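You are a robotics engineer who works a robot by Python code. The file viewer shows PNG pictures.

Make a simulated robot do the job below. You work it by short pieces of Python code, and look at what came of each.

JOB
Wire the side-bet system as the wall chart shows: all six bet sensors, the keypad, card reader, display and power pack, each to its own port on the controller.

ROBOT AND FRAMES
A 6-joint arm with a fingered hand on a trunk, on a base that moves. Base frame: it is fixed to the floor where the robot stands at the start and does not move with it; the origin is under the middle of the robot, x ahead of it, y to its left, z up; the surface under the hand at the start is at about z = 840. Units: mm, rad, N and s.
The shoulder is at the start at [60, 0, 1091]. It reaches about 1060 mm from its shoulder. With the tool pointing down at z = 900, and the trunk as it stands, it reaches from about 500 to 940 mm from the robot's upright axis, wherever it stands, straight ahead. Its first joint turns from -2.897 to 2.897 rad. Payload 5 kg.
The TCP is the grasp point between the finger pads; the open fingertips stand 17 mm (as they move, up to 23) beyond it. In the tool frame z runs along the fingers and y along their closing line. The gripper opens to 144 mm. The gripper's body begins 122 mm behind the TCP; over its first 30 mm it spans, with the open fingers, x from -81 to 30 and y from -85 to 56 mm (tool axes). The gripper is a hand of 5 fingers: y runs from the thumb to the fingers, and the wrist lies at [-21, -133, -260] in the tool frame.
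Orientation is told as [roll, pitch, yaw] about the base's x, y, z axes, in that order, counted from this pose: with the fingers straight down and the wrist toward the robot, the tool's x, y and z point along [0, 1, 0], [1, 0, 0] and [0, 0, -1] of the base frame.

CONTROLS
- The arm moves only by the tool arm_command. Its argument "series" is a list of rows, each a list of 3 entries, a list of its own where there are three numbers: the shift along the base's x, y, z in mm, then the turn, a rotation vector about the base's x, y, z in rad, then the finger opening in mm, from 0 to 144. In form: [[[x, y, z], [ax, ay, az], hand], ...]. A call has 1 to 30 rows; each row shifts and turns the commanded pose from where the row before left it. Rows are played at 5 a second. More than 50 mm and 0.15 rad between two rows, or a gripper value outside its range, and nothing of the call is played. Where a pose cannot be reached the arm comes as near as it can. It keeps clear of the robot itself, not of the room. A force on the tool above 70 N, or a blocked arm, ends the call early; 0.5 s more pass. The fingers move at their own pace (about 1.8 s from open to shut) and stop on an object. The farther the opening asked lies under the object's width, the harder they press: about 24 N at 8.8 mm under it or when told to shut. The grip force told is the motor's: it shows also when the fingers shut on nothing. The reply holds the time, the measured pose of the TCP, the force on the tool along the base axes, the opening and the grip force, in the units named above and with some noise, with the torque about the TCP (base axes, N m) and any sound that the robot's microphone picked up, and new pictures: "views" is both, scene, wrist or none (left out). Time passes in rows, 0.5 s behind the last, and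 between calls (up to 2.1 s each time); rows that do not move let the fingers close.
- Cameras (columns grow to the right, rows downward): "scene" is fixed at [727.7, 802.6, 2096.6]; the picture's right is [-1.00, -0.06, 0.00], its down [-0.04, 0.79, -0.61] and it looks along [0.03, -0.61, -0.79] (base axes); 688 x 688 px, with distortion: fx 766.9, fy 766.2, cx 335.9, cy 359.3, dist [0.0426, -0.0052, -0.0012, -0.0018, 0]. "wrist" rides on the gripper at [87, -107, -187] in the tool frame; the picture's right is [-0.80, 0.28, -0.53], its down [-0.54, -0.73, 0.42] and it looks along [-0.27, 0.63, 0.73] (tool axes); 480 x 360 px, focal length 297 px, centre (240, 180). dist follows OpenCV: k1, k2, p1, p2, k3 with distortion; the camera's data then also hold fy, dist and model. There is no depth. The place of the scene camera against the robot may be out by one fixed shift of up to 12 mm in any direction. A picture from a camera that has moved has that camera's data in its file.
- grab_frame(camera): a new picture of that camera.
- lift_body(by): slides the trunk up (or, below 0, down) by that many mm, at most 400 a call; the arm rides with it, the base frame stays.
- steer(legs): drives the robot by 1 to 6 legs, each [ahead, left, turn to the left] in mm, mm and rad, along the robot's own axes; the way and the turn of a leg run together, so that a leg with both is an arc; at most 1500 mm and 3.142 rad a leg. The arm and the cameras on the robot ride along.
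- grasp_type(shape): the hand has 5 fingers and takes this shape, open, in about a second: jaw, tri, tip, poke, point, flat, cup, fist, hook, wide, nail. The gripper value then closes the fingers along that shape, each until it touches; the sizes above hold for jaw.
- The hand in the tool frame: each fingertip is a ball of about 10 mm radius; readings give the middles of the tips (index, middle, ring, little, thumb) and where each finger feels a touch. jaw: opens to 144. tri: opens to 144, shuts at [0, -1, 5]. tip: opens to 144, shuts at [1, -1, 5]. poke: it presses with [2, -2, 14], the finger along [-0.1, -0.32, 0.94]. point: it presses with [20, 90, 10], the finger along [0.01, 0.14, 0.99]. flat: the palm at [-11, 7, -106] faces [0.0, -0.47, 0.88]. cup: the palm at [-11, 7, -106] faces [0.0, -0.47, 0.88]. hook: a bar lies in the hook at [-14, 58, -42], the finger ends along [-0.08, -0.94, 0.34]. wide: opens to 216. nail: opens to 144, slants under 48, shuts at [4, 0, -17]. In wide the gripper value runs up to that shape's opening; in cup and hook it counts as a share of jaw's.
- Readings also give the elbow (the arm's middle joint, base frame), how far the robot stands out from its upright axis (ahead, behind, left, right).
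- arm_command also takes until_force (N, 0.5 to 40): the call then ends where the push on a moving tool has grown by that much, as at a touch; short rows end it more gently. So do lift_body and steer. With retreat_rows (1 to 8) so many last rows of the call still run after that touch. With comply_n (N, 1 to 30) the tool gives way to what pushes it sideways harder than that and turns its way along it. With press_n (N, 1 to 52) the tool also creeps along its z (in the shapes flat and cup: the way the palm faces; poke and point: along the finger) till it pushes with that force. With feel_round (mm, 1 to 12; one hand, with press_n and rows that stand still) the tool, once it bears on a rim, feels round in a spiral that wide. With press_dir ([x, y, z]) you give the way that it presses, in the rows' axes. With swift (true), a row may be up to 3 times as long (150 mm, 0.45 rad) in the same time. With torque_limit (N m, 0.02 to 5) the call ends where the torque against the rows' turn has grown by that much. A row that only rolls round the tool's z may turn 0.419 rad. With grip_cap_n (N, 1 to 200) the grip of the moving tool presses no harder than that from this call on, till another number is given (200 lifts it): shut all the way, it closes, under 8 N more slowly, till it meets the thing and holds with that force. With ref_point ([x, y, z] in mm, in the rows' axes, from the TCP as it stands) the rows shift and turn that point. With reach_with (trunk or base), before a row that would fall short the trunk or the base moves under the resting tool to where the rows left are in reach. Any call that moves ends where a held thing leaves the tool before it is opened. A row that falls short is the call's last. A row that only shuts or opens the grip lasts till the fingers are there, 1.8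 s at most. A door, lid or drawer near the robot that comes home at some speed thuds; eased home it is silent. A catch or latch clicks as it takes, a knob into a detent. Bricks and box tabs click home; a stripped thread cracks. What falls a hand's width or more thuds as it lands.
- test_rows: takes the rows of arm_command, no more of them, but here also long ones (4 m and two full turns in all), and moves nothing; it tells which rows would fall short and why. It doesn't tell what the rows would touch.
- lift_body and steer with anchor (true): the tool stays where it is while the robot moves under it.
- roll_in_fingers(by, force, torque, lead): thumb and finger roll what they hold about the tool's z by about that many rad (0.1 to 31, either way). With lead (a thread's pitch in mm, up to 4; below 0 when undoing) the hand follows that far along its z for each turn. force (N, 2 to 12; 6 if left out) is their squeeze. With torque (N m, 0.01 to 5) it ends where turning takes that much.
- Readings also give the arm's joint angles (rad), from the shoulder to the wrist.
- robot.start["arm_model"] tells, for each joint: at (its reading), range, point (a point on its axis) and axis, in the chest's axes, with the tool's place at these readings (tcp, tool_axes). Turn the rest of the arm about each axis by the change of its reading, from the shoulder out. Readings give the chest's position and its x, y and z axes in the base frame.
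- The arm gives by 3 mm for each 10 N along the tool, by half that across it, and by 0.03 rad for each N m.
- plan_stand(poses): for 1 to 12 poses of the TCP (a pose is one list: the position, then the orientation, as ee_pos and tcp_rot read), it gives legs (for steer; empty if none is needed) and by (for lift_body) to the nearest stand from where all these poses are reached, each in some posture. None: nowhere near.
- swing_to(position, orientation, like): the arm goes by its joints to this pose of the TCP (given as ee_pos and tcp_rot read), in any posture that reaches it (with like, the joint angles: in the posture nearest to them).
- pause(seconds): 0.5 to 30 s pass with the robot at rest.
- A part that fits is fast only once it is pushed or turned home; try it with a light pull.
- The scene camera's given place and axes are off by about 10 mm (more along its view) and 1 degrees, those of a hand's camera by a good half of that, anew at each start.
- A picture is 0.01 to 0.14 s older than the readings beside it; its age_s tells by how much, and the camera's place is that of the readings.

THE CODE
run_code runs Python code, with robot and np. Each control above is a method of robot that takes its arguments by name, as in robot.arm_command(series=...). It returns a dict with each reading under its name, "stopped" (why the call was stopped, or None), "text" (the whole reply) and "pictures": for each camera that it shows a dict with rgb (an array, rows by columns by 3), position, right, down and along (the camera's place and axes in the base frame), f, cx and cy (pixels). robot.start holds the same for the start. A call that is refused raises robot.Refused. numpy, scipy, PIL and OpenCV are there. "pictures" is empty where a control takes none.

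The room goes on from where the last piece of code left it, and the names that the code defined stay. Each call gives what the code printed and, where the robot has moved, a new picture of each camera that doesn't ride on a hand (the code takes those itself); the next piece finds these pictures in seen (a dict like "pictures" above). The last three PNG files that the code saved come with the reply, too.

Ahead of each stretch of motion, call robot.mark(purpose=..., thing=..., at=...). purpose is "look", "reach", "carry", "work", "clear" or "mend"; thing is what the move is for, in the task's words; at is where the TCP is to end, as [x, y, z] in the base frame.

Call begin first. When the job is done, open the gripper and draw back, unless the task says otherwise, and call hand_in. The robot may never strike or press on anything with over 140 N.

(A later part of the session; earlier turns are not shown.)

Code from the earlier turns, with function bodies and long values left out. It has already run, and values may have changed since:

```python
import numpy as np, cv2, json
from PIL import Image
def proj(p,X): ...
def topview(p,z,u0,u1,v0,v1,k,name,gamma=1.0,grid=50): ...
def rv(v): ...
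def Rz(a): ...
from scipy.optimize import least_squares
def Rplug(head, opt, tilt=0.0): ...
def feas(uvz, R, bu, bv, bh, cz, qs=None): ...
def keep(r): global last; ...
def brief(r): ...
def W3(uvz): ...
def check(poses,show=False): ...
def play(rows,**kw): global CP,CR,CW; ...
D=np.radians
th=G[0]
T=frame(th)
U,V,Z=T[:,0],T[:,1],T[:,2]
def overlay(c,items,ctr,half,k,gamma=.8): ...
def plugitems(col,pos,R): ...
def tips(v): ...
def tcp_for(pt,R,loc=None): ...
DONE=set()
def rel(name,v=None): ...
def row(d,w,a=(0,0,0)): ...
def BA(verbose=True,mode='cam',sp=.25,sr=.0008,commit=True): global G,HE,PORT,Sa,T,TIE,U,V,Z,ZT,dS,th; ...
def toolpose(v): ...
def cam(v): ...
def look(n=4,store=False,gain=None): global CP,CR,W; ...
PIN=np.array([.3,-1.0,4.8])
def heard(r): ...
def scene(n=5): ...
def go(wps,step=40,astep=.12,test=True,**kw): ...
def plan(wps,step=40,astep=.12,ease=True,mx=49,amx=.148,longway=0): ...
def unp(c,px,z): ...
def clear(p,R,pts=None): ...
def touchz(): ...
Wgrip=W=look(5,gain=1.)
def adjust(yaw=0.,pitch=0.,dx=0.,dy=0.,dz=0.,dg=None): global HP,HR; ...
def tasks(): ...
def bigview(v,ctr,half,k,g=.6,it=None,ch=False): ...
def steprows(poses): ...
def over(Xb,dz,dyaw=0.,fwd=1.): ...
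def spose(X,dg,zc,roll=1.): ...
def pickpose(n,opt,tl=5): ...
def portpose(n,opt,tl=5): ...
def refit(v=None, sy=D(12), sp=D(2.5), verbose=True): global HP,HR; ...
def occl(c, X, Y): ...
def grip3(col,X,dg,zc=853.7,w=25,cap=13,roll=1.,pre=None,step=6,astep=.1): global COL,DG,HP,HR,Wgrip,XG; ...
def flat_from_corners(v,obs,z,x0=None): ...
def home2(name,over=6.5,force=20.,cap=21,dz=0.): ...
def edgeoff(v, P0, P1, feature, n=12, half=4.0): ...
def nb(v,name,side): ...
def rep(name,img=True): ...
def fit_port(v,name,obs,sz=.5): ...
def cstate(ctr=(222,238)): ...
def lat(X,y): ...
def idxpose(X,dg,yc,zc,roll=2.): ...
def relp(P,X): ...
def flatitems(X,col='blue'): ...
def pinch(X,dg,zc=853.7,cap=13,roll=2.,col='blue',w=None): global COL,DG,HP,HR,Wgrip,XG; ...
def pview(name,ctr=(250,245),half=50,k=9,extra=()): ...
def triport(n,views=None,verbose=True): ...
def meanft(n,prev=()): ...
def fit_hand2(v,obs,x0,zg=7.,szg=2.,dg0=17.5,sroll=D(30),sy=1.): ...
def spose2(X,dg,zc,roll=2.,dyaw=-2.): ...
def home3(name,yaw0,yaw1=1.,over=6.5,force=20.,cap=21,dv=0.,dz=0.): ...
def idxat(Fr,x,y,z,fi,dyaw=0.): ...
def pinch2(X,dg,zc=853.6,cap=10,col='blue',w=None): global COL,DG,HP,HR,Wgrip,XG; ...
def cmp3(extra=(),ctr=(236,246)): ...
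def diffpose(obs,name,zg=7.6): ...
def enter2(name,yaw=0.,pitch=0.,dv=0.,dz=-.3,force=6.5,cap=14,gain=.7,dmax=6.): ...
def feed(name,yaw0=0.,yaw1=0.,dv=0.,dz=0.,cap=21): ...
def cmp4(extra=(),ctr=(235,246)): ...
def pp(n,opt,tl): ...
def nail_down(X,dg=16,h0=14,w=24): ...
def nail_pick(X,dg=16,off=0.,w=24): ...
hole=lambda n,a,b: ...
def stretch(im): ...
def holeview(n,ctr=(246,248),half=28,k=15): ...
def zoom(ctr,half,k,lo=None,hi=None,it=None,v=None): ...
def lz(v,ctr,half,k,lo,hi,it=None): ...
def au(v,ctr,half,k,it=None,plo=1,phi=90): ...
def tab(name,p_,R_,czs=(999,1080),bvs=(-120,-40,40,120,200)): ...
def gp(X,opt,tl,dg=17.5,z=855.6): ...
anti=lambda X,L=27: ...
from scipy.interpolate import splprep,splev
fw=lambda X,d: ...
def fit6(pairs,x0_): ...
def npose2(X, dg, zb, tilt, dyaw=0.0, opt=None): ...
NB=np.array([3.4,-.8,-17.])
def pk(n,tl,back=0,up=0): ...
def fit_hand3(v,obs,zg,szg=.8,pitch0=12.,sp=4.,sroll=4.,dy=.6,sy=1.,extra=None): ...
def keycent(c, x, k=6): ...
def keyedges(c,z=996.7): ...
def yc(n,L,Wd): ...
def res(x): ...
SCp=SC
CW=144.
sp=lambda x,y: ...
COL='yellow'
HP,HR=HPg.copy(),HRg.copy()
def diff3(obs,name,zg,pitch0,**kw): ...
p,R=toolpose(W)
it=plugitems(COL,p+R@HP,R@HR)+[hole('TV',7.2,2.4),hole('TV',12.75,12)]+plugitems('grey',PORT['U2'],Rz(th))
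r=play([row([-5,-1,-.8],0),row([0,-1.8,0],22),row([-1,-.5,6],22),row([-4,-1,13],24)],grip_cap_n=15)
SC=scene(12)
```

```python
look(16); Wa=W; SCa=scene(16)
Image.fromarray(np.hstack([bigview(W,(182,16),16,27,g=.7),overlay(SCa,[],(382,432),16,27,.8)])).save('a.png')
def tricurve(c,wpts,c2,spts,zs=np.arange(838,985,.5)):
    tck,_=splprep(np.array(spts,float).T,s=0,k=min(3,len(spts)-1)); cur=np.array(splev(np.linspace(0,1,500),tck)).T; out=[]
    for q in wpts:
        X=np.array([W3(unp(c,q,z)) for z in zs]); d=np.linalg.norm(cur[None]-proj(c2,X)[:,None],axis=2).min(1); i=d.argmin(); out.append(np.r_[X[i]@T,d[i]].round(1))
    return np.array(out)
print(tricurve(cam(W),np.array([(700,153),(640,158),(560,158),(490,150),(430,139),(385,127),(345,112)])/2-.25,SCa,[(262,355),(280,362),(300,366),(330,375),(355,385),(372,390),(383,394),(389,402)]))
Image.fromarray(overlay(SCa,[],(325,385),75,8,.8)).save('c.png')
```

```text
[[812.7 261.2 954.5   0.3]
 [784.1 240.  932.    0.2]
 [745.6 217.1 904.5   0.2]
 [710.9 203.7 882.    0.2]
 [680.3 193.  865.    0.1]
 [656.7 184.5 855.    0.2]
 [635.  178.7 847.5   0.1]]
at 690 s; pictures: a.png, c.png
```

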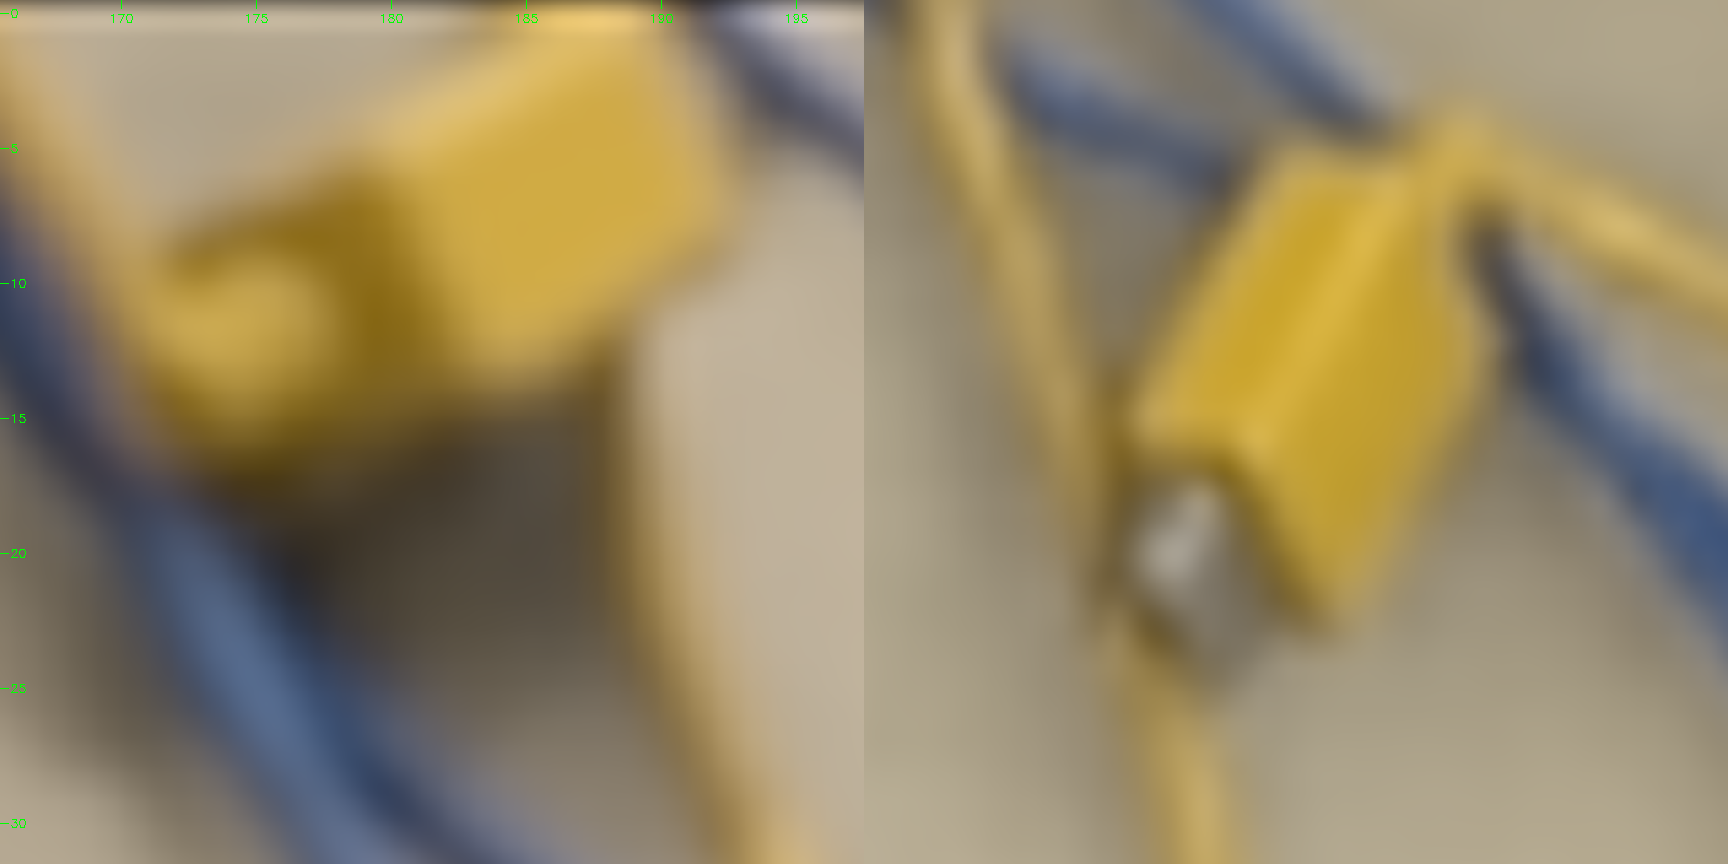

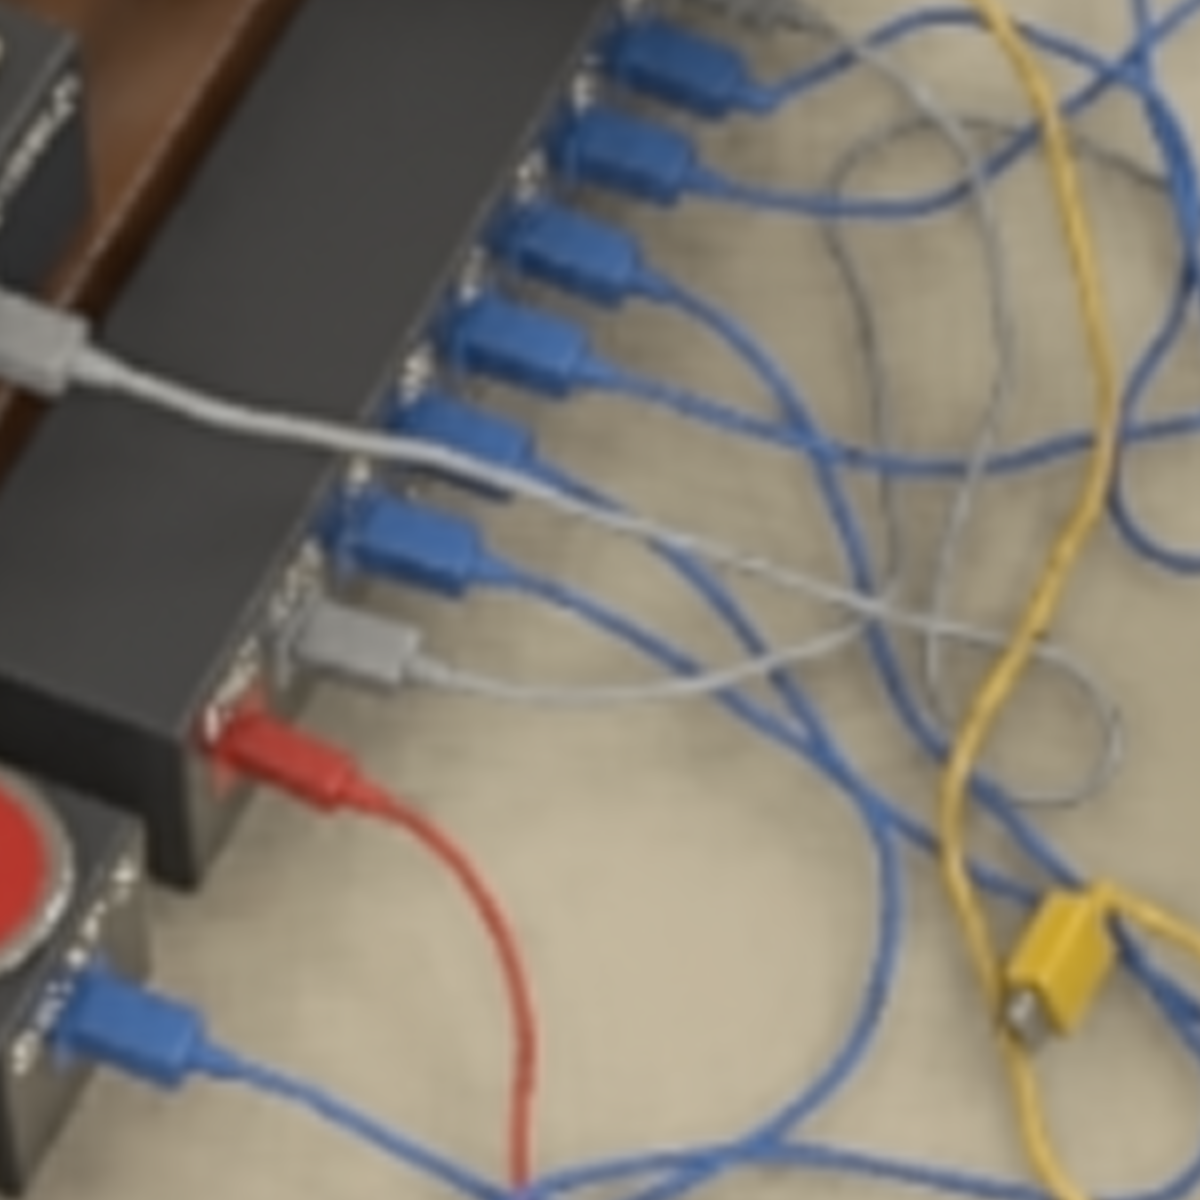

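```python
sp=lambda x,y:np.array([366+(x-864)/27-.5,416+y/27-.5])
Yc=lambda f,s,t:[0 if f=='F' else -27.3,10.3 if s=='L' else -10.3,5.6 if t=='T' else -5.6]
os_=[(Yc('R','R','T'),sp(1420,155)),(Yc('F','R','T'),sp(1258,450)),(Yc('R','R','B'),sp(1282,145)),(Yc('F','R','B'),sp(1125,435)),(Yc('F','L','T'),sp(1335,635)),(Yc('R','L','T'),sp(1505,345))]
ow=[(Yc('R','R','T'),(179.5,5.5)),(Yc('R','R','B'),(183,14.5)),(Yc('F','R','T'),(189.5,-1)),(Yc('F','R','B'),(193,7)),(Yc('R','L','T'),(171,9.5))]
def fit6f(pairs,x0_):
    def res(x):
        Rp=Rz(th+x[3])@rv([0,x[4],0])@rv([x[5],0,0]); P_=W3(x[:3])
        return np.concatenate([((proj(c,np.array([o[0] for o in ob])@Rp.T+P_)-np.array([o[1] for o in ob]))*w).ravel() for c,ob,w in pairs])
    s=least_squares(res,x0_); C=np.linalg.inv(s.jac.T@s.jac)*.25
    print(s.x[:3].round(1),np.degrees(s.x[3:]).round(1),'+-',np.sqrt(np.diag(C))[:3].round(1),np.degrees(np.sqrt(np.diag(C))[3:]).round(1),s.fun.round(1)); return s.x
a6=fit6f([(SCa,os_,1.),(cam(Wa),ow,.7)],[607,270,858,D(90),D(-15),D(-60)])
Ra6=Rz(th+a6[3])@rv([0,a6[4],0])@rv([a6[5],0,0]); it=plugitems('yellow',W3(a6[:3]),Ra6)
for f in 'FR':
    for s_ in 'LR':
        for t_ in 'TB': print(f,s_,t_,((W3(a6[:3])+Ra6@np.array(Yc(f,s_,t_)))@T).round(1))
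Image.fromarray(np.hstack([bigview(W,(182,16),16,27,g=.7,it=it),overlay(SCa,it,(382,432),16,27,.8)])).save('a.png')
```

```text
[604.4 271.7 852.7] [ 87.3  -2.7 -65.5] +- [0.4 0.4 0.6] [1.1 1.5 1.7] [ 0.   0.   0.  -0.1 -0.  -0.3 -0.2 -0.2  0.6  0.4  0.2  0.4  0.3 -0.4  1.1 -0.1  0.4 -0.5  0.9  0.4 -2.3  0.9]
F L T [595.  272.5 845.6]
F L B [605.2 272.3 841. ]
F R T [603.5 271.2 864.3]
F R B [613.7 271.  859.7]
R L T [593.7 245.3 844.3]
R L B [603.9 245.  839.7]
R R T [602.2 244.  863. ]
R R B [612.4 243.7 858.4]
at 690 s; pictures: a.png
```

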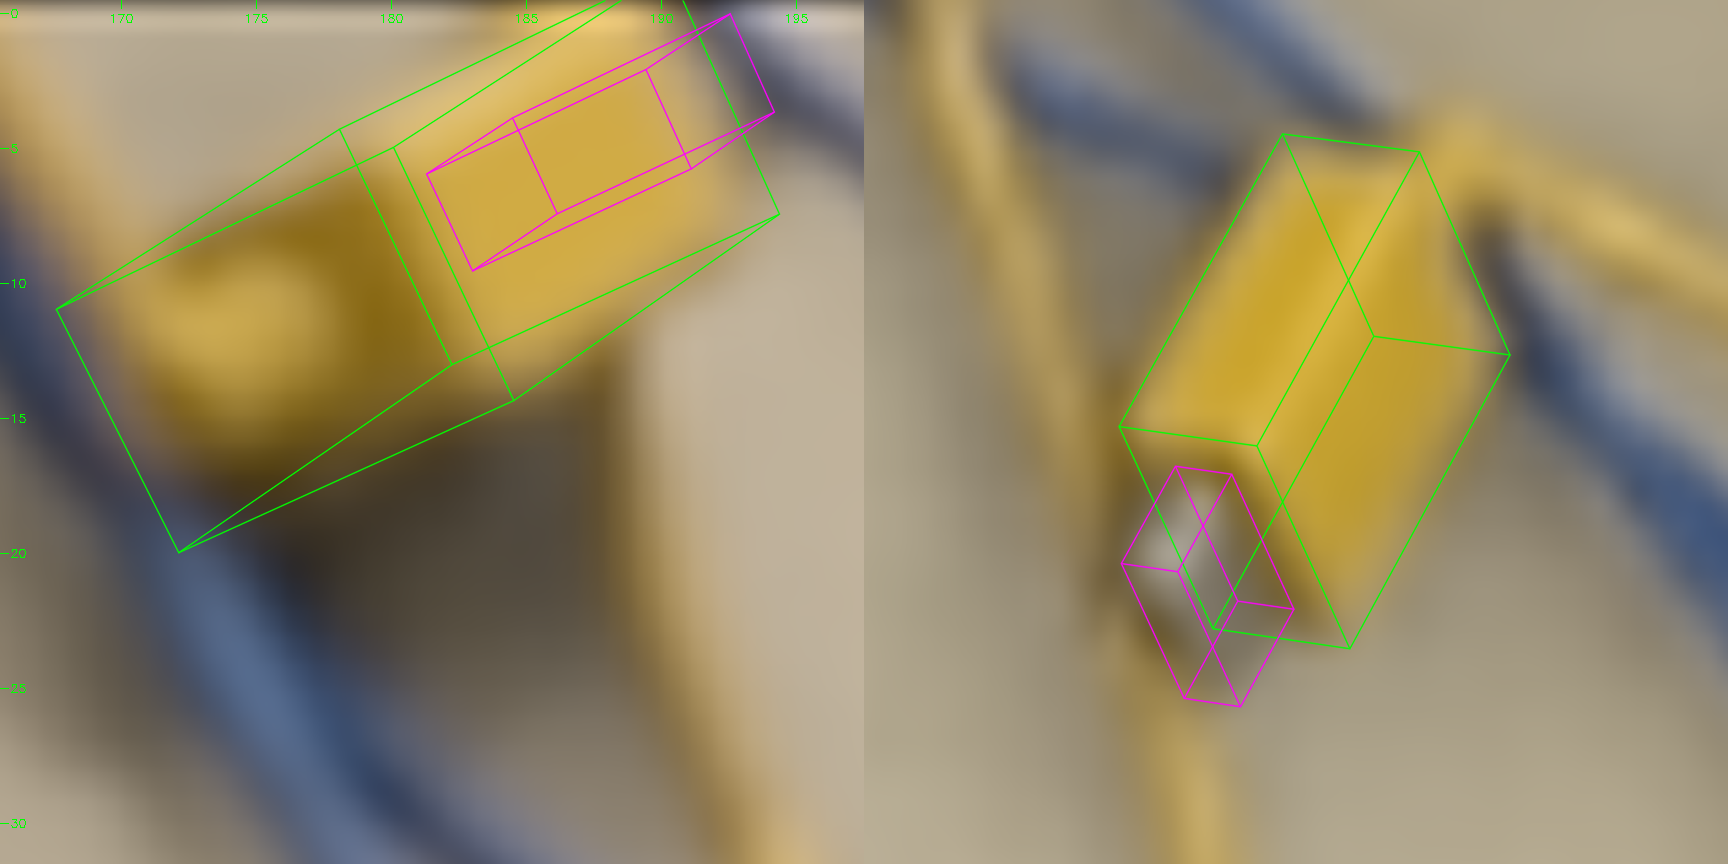

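```python
bu,bv=(np.array([*last['robot x, y, heading'][:2],0])@T)[:2]; print(bu,bv)
for pos in [(520,-130),(560,-230),(500,-250)]:
    for hd in (-20,-50,-80):
        X_=np.array([*pos,D(hd)]); p_,R_=npose2(X_,18,851,14,0,'A'); f=feas(p_@T,R_,bu,bv,th,998.5,qs=[[0,.8,0,1.3,-1.1,1.6,1.4],[.5,.3,0,1.8,-.8,1.8,2.6]])
        print(pos,hd,None if f is None else (f[0].round(2),round(f[1],2)))
R_=Rplug(0,'A',D(14)); p_=tcp_for(PORT['DP']-U*18+Z*3,R_,NB); f=feas(p_@T,R_,bu,bv,th,998.5); print('DP',f[0].round(2),f[1],clear(p_,R_))
R_=Rplug(0,'A',D(14)); p_=tcp_for(PORT['CR']-U*18+Z*3,R_,NB); f=feas(p_@T,R_,bu,bv,th,998.5); print('CR',f[0].round(2),f[1],clear(p_,R_))
SC=SCa; Image.fromarray(overlay(SC,[hole('DP',12.75,12)],(335,175),65,7,.8)).save('c.png')
```

```text
66.76969193652972 136.00848590694963
(520, -130) -20 (array([ 0.3 ,  0.03,  0.  ,  2.35, -1.23,  0.97,  2.15]), np.float64(0.34))
(520, -130) -50 (array([ 0.24,  0.23,  0.  ,  2.1 , -1.1 ,  1.39,  2.3 ]), np.float64(0.42))
(520, -130) -80 (array([ 0.28,  0.42,  0.  ,  1.82, -0.99,  1.74,  2.42]), np.float64(0.38))
(560, -230) -20 (array([ 0.49,  0.21,  0.  ,  2.12, -1.22,  0.87,  2.02]), np.float64(0.31))
(560, -230) -50 (array([ 0.41,  0.39,  0.  ,  1.87, -1.14,  1.35,  2.16]), np.float64(0.38))
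(560, -230) -80 (array([ 0.42,  0.6 ,  0.  ,  1.54, -1.08,  1.79,  2.25]), np.float64(0.33))
(500, -250) -20 (array([ 0.61,  0.12,  0.  ,  2.25, -1.25,  0.76,  2.02]), np.float64(0.27))
(500, -250) -50 (array([ 0.5 ,  0.29,  0.  ,  2.02, -1.15,  1.24,  2.18]), np.float64(0.39))
(500, -250) -80 (array([ 0.5 ,  0.49,  0.  ,  1.72, -1.07,  1.67,  2.28]), np.float64(0.36))
DP [ 0.28  0.75  0.    1.02 -0.99  1.24  1.27] 0.23560760209540546 (np.float64(11.0), 'DP', 6)
CR [-0.06  0.66  0.    1.17 -1.13  1.45  1.52] 0.26693513626229576 (np.float64(11.0), 'CR', 6)
at 690 s; pictures: c.png
```

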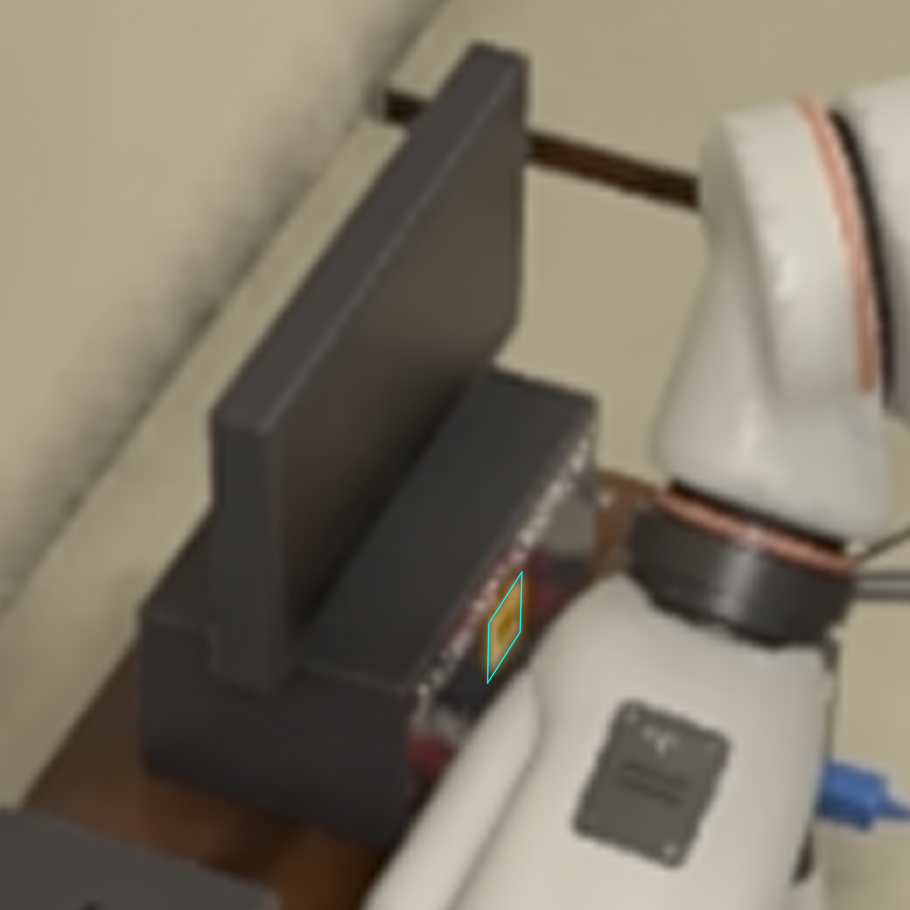

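```python
sp=lambda x,y:np.array([270+x/7-.5,110+y/7-.5])
b0=unp(SC,sp(280,685),992); print('near bottom front',b0, 'near bottom back',unp(SC,sp(214,668),992),'box near front top',unp(SC,sp(410,690),992),'box far front top',unp(SC,sp(597,403),992))
for z in (1080,1100,1110,1120,1130): print(z,unp(SC,sp(270,432),z),unp(SC,sp(527,58),z),unp(SC,sp(212,410),z))
for tl in (10,14,18,22):
    R_=Rplug(0,'A',D(tl)); p_=tcp_for(PORT['DP']-U*16.5+Z*4,R_,NB); print(tl,((p_+R_@np.array([87,-107,-187.]))@T).round(0))
Image.fromarray(overlay(SCp,[],(505,385),50,9,.7)).save('c.png')
ob=triport('DP')
```

```text
near bottom front [916.3 -98.9 992. ] near bottom back [937.2 -97.5 992. ] box near front top [ 880.3 -112.9  992. ] box far front top [ 880.3 -256.1  992. ]
1080 [ 921.  -105.4 1080. ] [ 922.8 -294.9 1080. ] [ 940.1 -107.2 1080. ]
1100 [ 910.6  -83.6 1100. ] [ 912.3 -269.3 1100. ] [ 929.3  -85.4 1100. ]
1110 [ 905.4  -72.7 1110. ] [ 907.1 -256.5 1110. ] [ 923.8  -74.4 1110. ]
1120 [ 900.1  -61.8 1120. ] [ 901.9 -243.7 1120. ] [ 918.4  -63.5 1120. ]
1130 [ 894.9  -50.9 1130. ] [ 896.6 -230.9 1130. ] [ 913.   -52.6 1130. ]
10 [ 916.  -78. 1144.]
14 [ 903.  -78. 1148.]
18 [ 890.  -78. 1150.]
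22 [ 877.  -78. 1151.]
7.2 cam [ 704.  313. 1115.] hit-port [-1.5 -0.1] dir [ 0.32 -0.9  -0.28]
260.1 cam [ 519.   28. 1065.] hit-port [-2.6  1. ] dir [ 0.83 -0.5  -0.24]
304.7 cam [ 573.   55. 1094.] hit-port [-3.4  0.6] dir [ 0.74 -0.59 -0.33]
306.9 cam [ 456.   55. 1095.] hit-port [-2.8  0. ] dir [ 0.84 -0.48 -0.27]
310.6 cam [ 453.   46. 1071.] hit-port [-1.8  0.3] dir [ 0.86 -0.46 -0.22]
311.8 cam [ 452.   46. 1070.] hit-port [-1.9 -0. ] dir [ 0.86 -0.46 -0.22]
312.9 cam [ 423.   34. 1061.] hit-port [-3.3  0.5] dir [ 0.88 -0.43 -0.2 ]
315.0 cam [ 417.   25. 1060.] hit-port [-2.2  0.5] dir [ 0.89 -0.41 -0.19]
333.4 cam [ 423.   21. 1083.] hit-port [-2.1  0.1] dir [ 0.88 -0.4  -0.24]
345.1 cam [ 847.  -70. 1083.] hit-port [-4.8 -2.9] dir [ 0.18 -0.67 -0.72]
352.0 cam [ 847.  -69. 1082.] hit-port [-6.6 -5.6] dir [ 0.18 -0.67 -0.72]
355.9 cam [ 820.  -70. 1083.] hit-port [-3.5 -1.1] dir [ 0.33 -0.65 -0.69]
at 690 s; pictures: c.png
```

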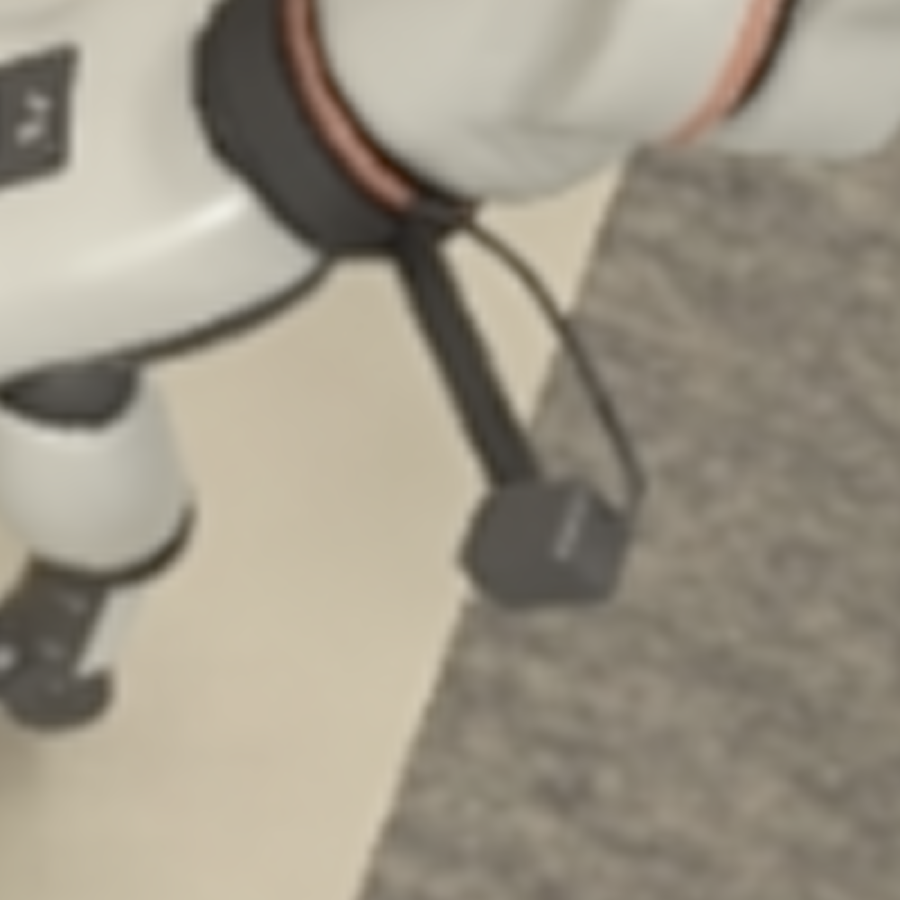

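```python
OPT='A'; TL=D(4)
def tpose(u,v,z,hd,tilt=4.,roll=0.):
    R_=Rplug(D(hd),'A',D(tilt))@rv([D(roll),0,0]); return tcp_for(W3([u,v,z]),R_),R_
pg,Rg=tpose(606,257,858.5,75); ph,Rh=tpose(606,257,884,75)
f=feas(pg@T,Rg,bu,bv,th,998.5); print(f[0].round(2),f[1])
robot.mark(purpose='reach',thing='display lead, free plug',at=pg.tolist())
wps=[(W3([745,-8,925]),CR,26),(W3([630,110,940]),Rplug(D(125),'A',D(4)),28),(ph+Z*22,Rh,28),(ph,Rh,28)]
rows,poses=plan(wps,40); print(check(poses))
r=go(wps,40); look(1,gain=1.); look(8,store=True); SC=scene(6)
print(last['fingertips'][0::4],(tips(W)@T).round(1))
it=plugitems('yellow',W3(a6[:3]),Ra6)
Image.fromarray(np.hstack([bigview(W,(222,245),50,9,g=.6),bigview(W,(222,245),50,9,g=.6,it=it)])).save('a.png')
Image.fromarray(overlay(SC,it,(385,425),45,9,.8)).save('c.png')
```

```text
[-0.33 -0.05  0.    2.32 -0.94  0.47  1.18] 0.1721617193023193
(np.float64(8.69055708493525e-05), np.float64(0.5069132297436082), array([-0.331, -0.101,  0.   ,  2.297, -0.85 ,  0.532,  1.051]))
t 695.5 uvz [607.3 257.  888.5] rot [0.071, 0.001, -0.62] F(uvz) [0.3 0.1 1.2] w 27.4 g 0.0 stop None
[[1.5, 22.3, 5.9], [0.4, -24.7, 4.0]] [[629.8 252.3 883.1]
 [584.2 263.5 885.1]]
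at 696 s; pictures: scene, a.png, c.png
```

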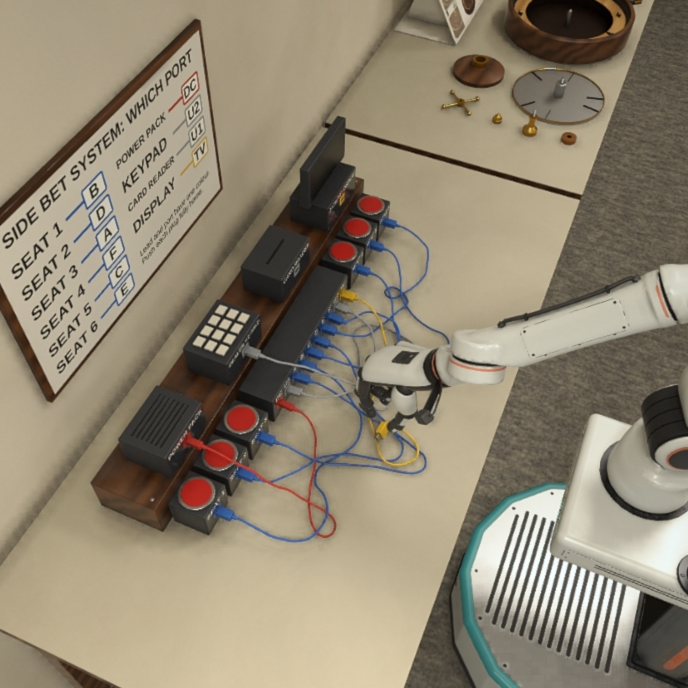

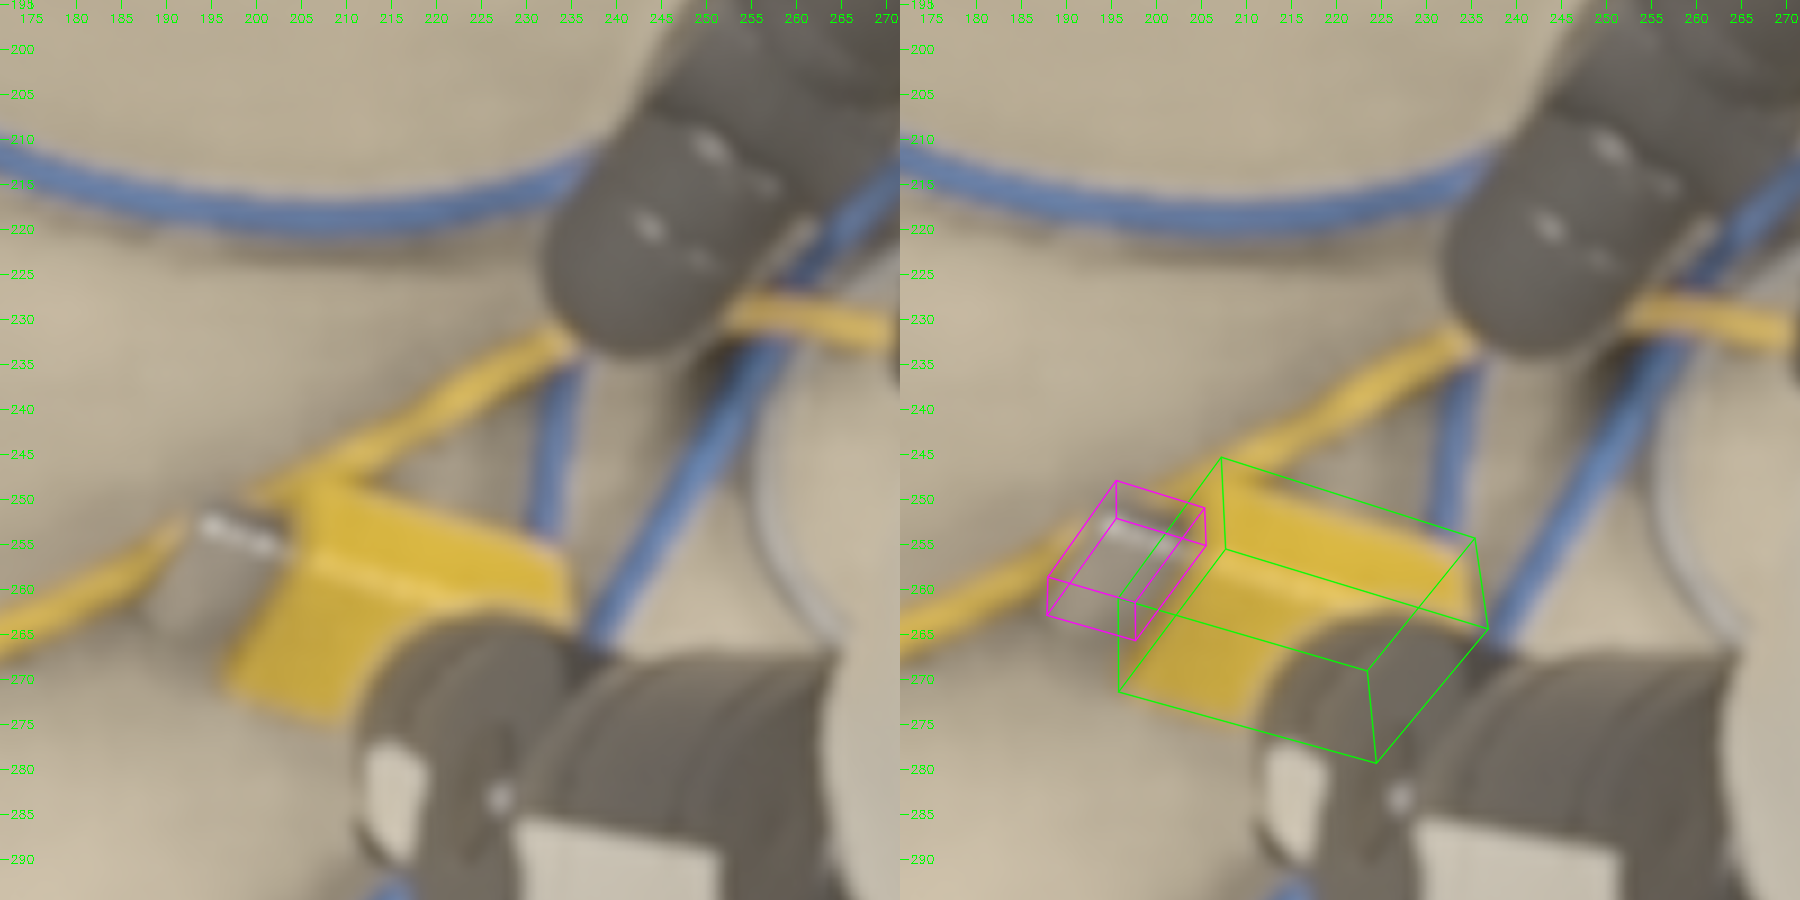

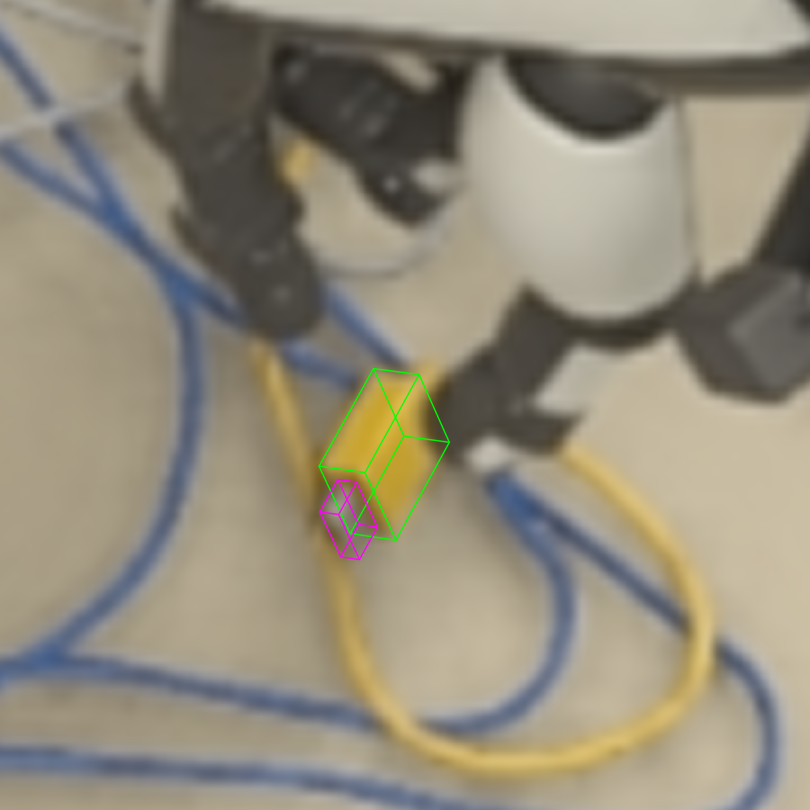

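```python
look(4)
c=cam(W)
print(tips(W)@T, CW, COL, OPT, a6)
im=(255*(np.clip(c['f32'],0,255)/255)**.8).astype(np.uint8)
Image.fromarray(cv2.resize(im,None,fx=3,fy=3,interpolation=cv2.INTER_CUBIC)).save('w.png')
SC=scene(4)
topview(SC,846,380,960,-420,480,1.6,'top.png')
```

```text
[[629.844 252.343 883.107]
 [584.167 263.463 885.056]] 28.0 yellow A [604.364 271.75  852.665   1.523  -0.048  -1.143]
at 696 s; pictures: w.png, top.png
```

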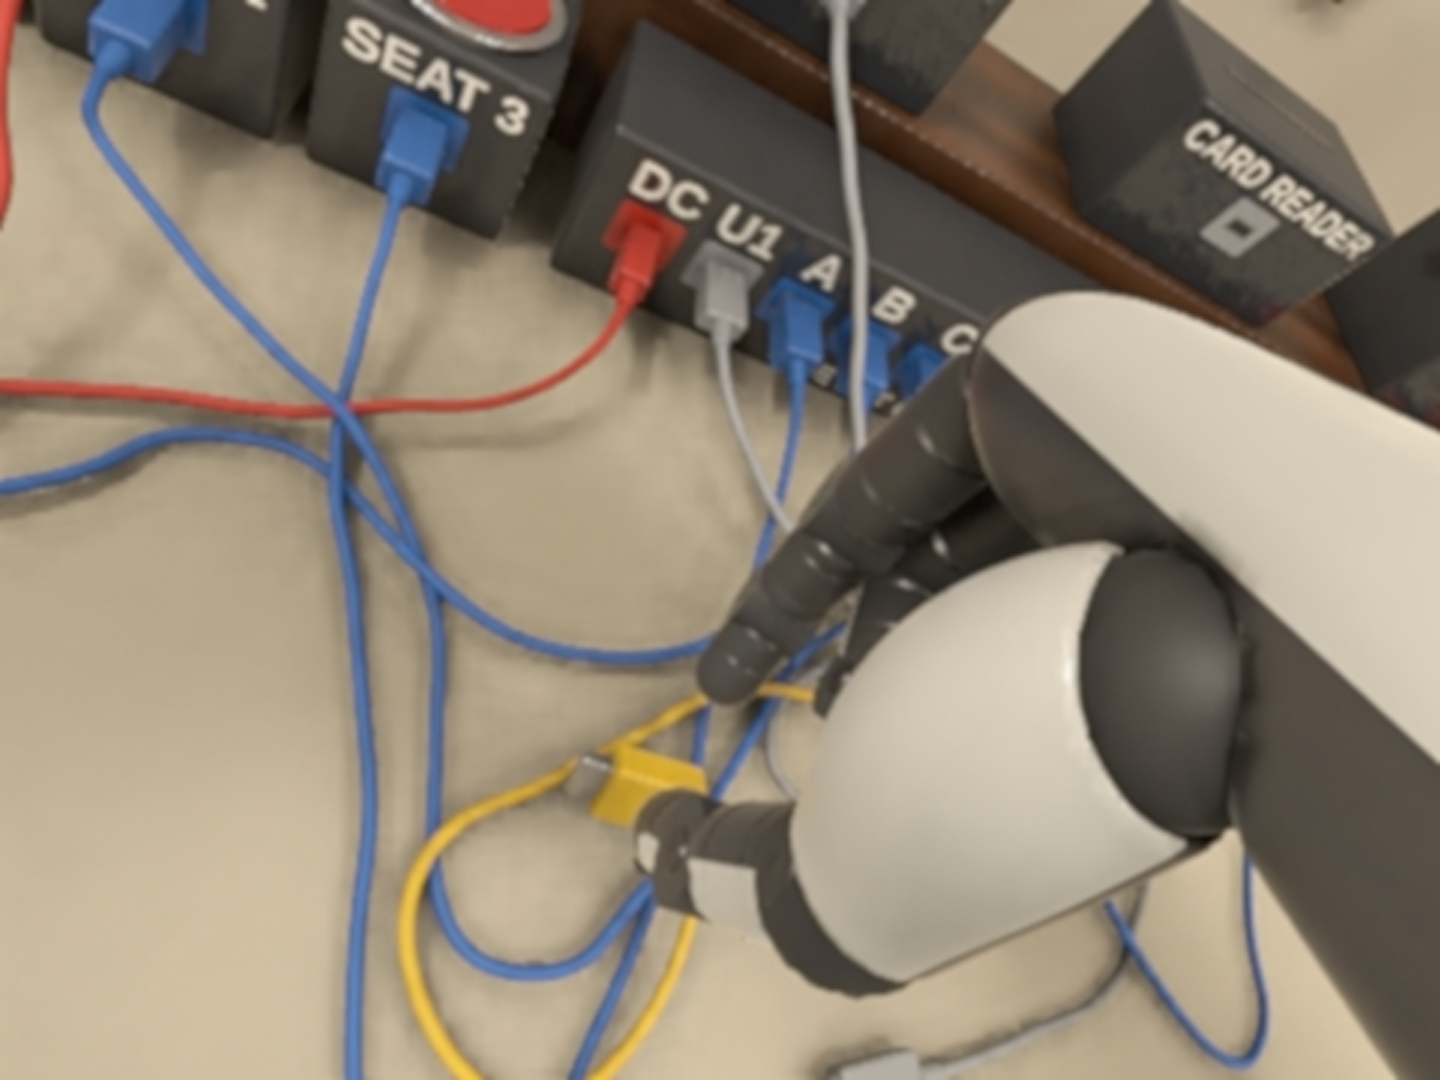

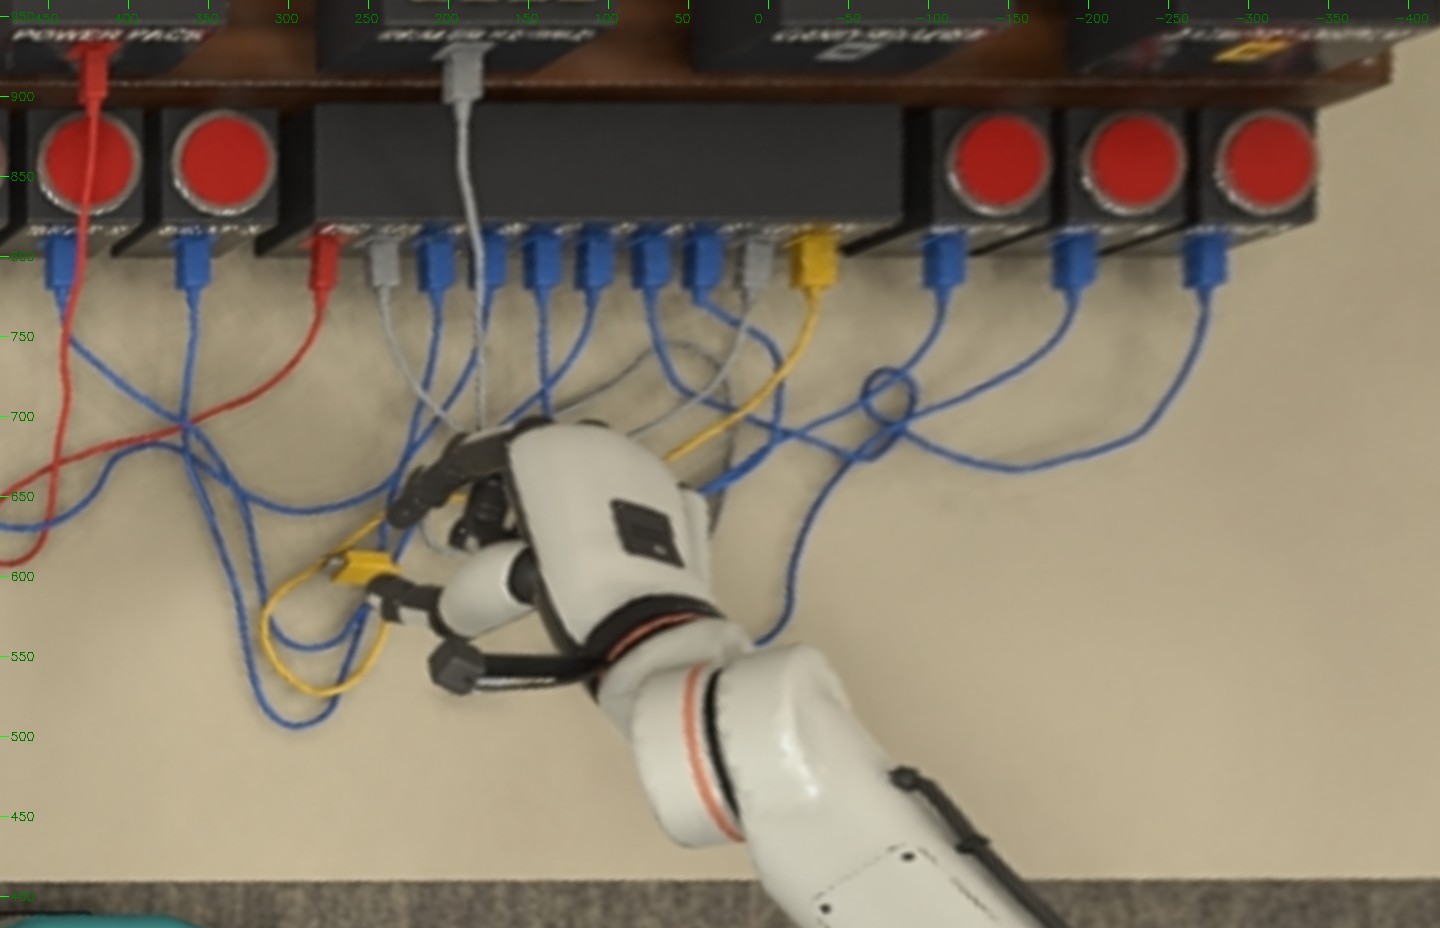

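```python
p,R=tpose(605.5,257,858.5,75)
print(p@T, CP@T, PIN)
robot.mark(purpose='reach',thing='display lead plug (yellow)',at=p.tolist())
r=go([(p,R,28)],step=9,until_force=4.)
look(4); print(tips(W)@T,touchz())
c=cam(W)
Rp=Rz(th+a6[3])@rv([0,a6[4],0])@rv([a6[5],0,0])
it=plugitems('yellow',W3(a6[:3]),Rp)
Image.fromarray(np.hstack([bigview(W,(222,250),45,10,.7),bigview(W,(222,250),45,10,.7,it)])).save('w.png')
```

```text
[606.302 256.129 863.267] [607.838 256.334 888.949] [ 0.3 -1.   4.8]
t 697.1 uvz [606.7 255.5 865.1] rot [0.069, 0.004, -0.612] F(uvz) [0.8 0.3 0.4] w 27.4 g 0.1 stop None
[[628.738 251.419 858.376]
 [582.981 262.182 860.438]] []
at 697 s; pictures: scene, w.png
```

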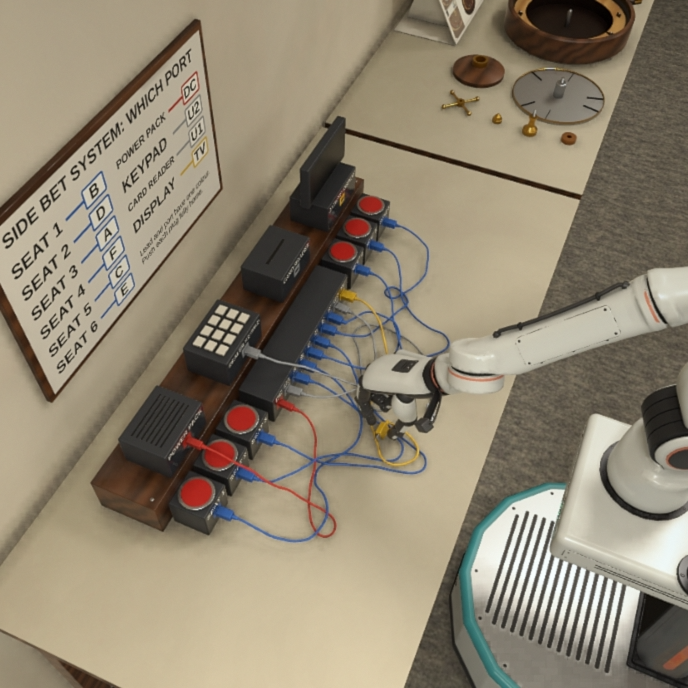

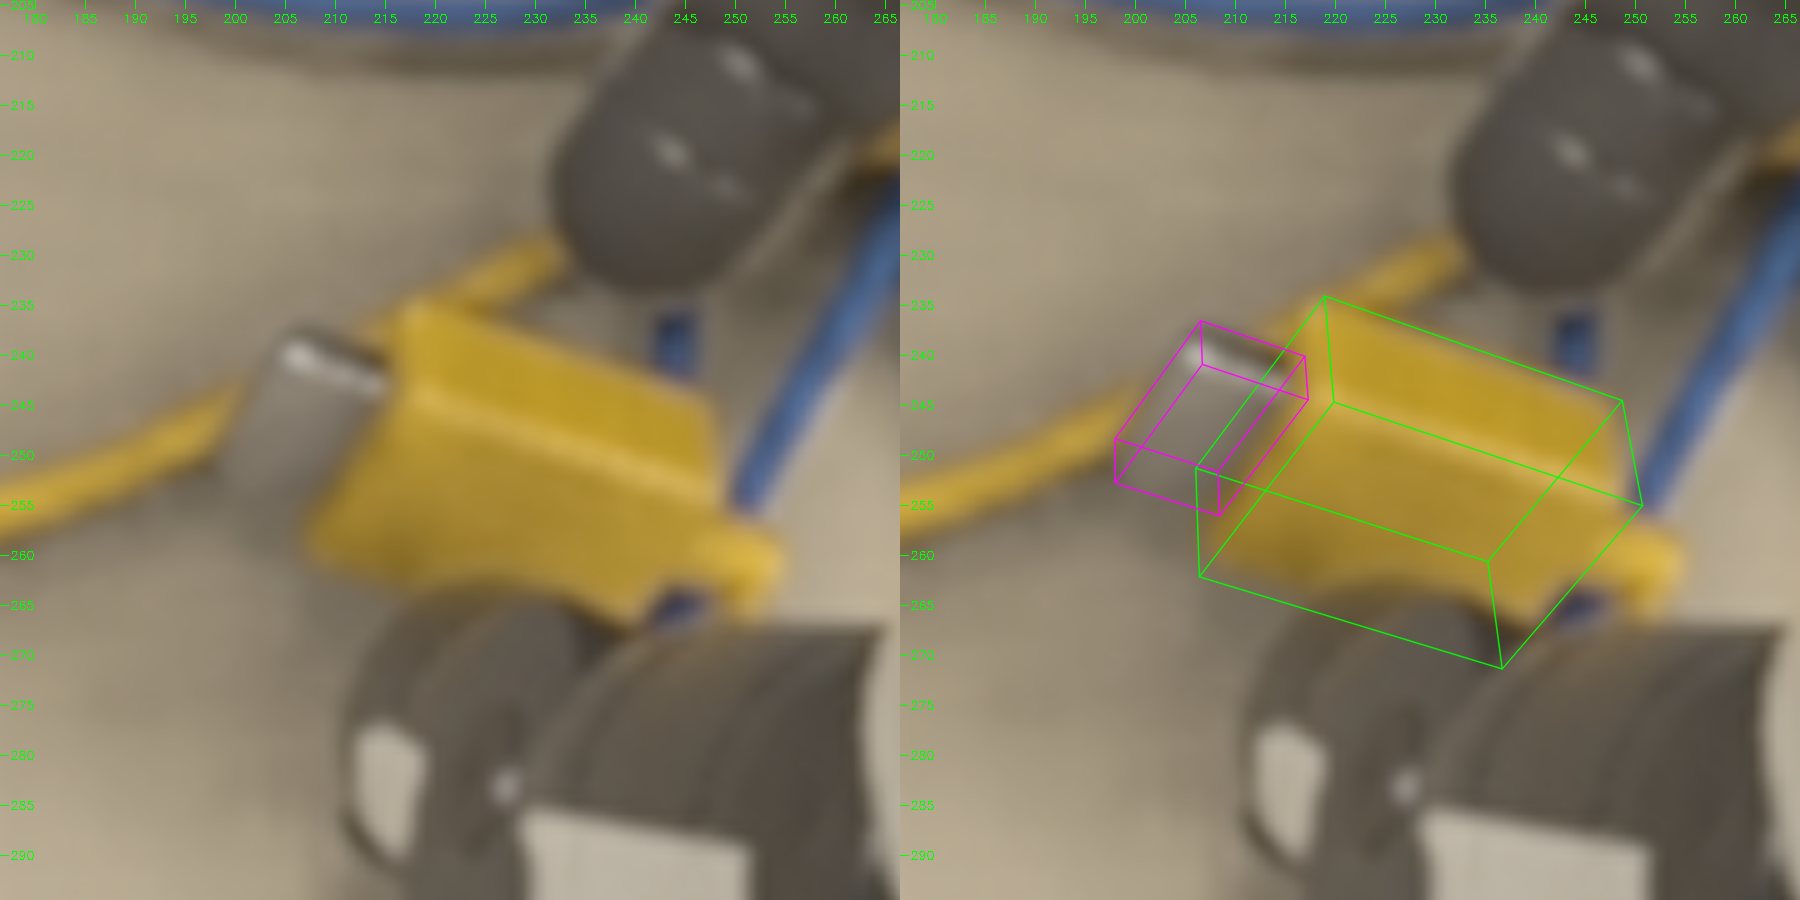

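```python
r=play([row([-.5,0,-2.5],28)],until_force=2.5); brief(r)
r=play([row([0,0,0],0)],grip_cap_n=9); brief(r)
look(4); print(tips(W)@T,touchz())
Image.fromarray(np.hstack([bigview(W,(222,250),45,10,.7),bigview(W,(222,250),45,10,.7,it)])).save('w.png')
```

```text
t 697.6 uvz [607.3 256.2 862.9] rot [0.068, 0.003, -0.612] F(uvz) [-0.9  0.  -1.4] w 27.4 g 0.1 stop None
t 698.8 uvz [606.7 255.  862.7] rot [0.068, 0.003, -0.612] F(uvz) [-0.2 -1.   0.6] w 12.9 g 8.3 stop None
[[620.937 253.559 857.793]
 [590.312 258.207 857.722]] [array([612.3, 255.1, 859.1]), array([599.6, 257.7, 856.2])]
at 699 s; pictures: scene, w.png
```

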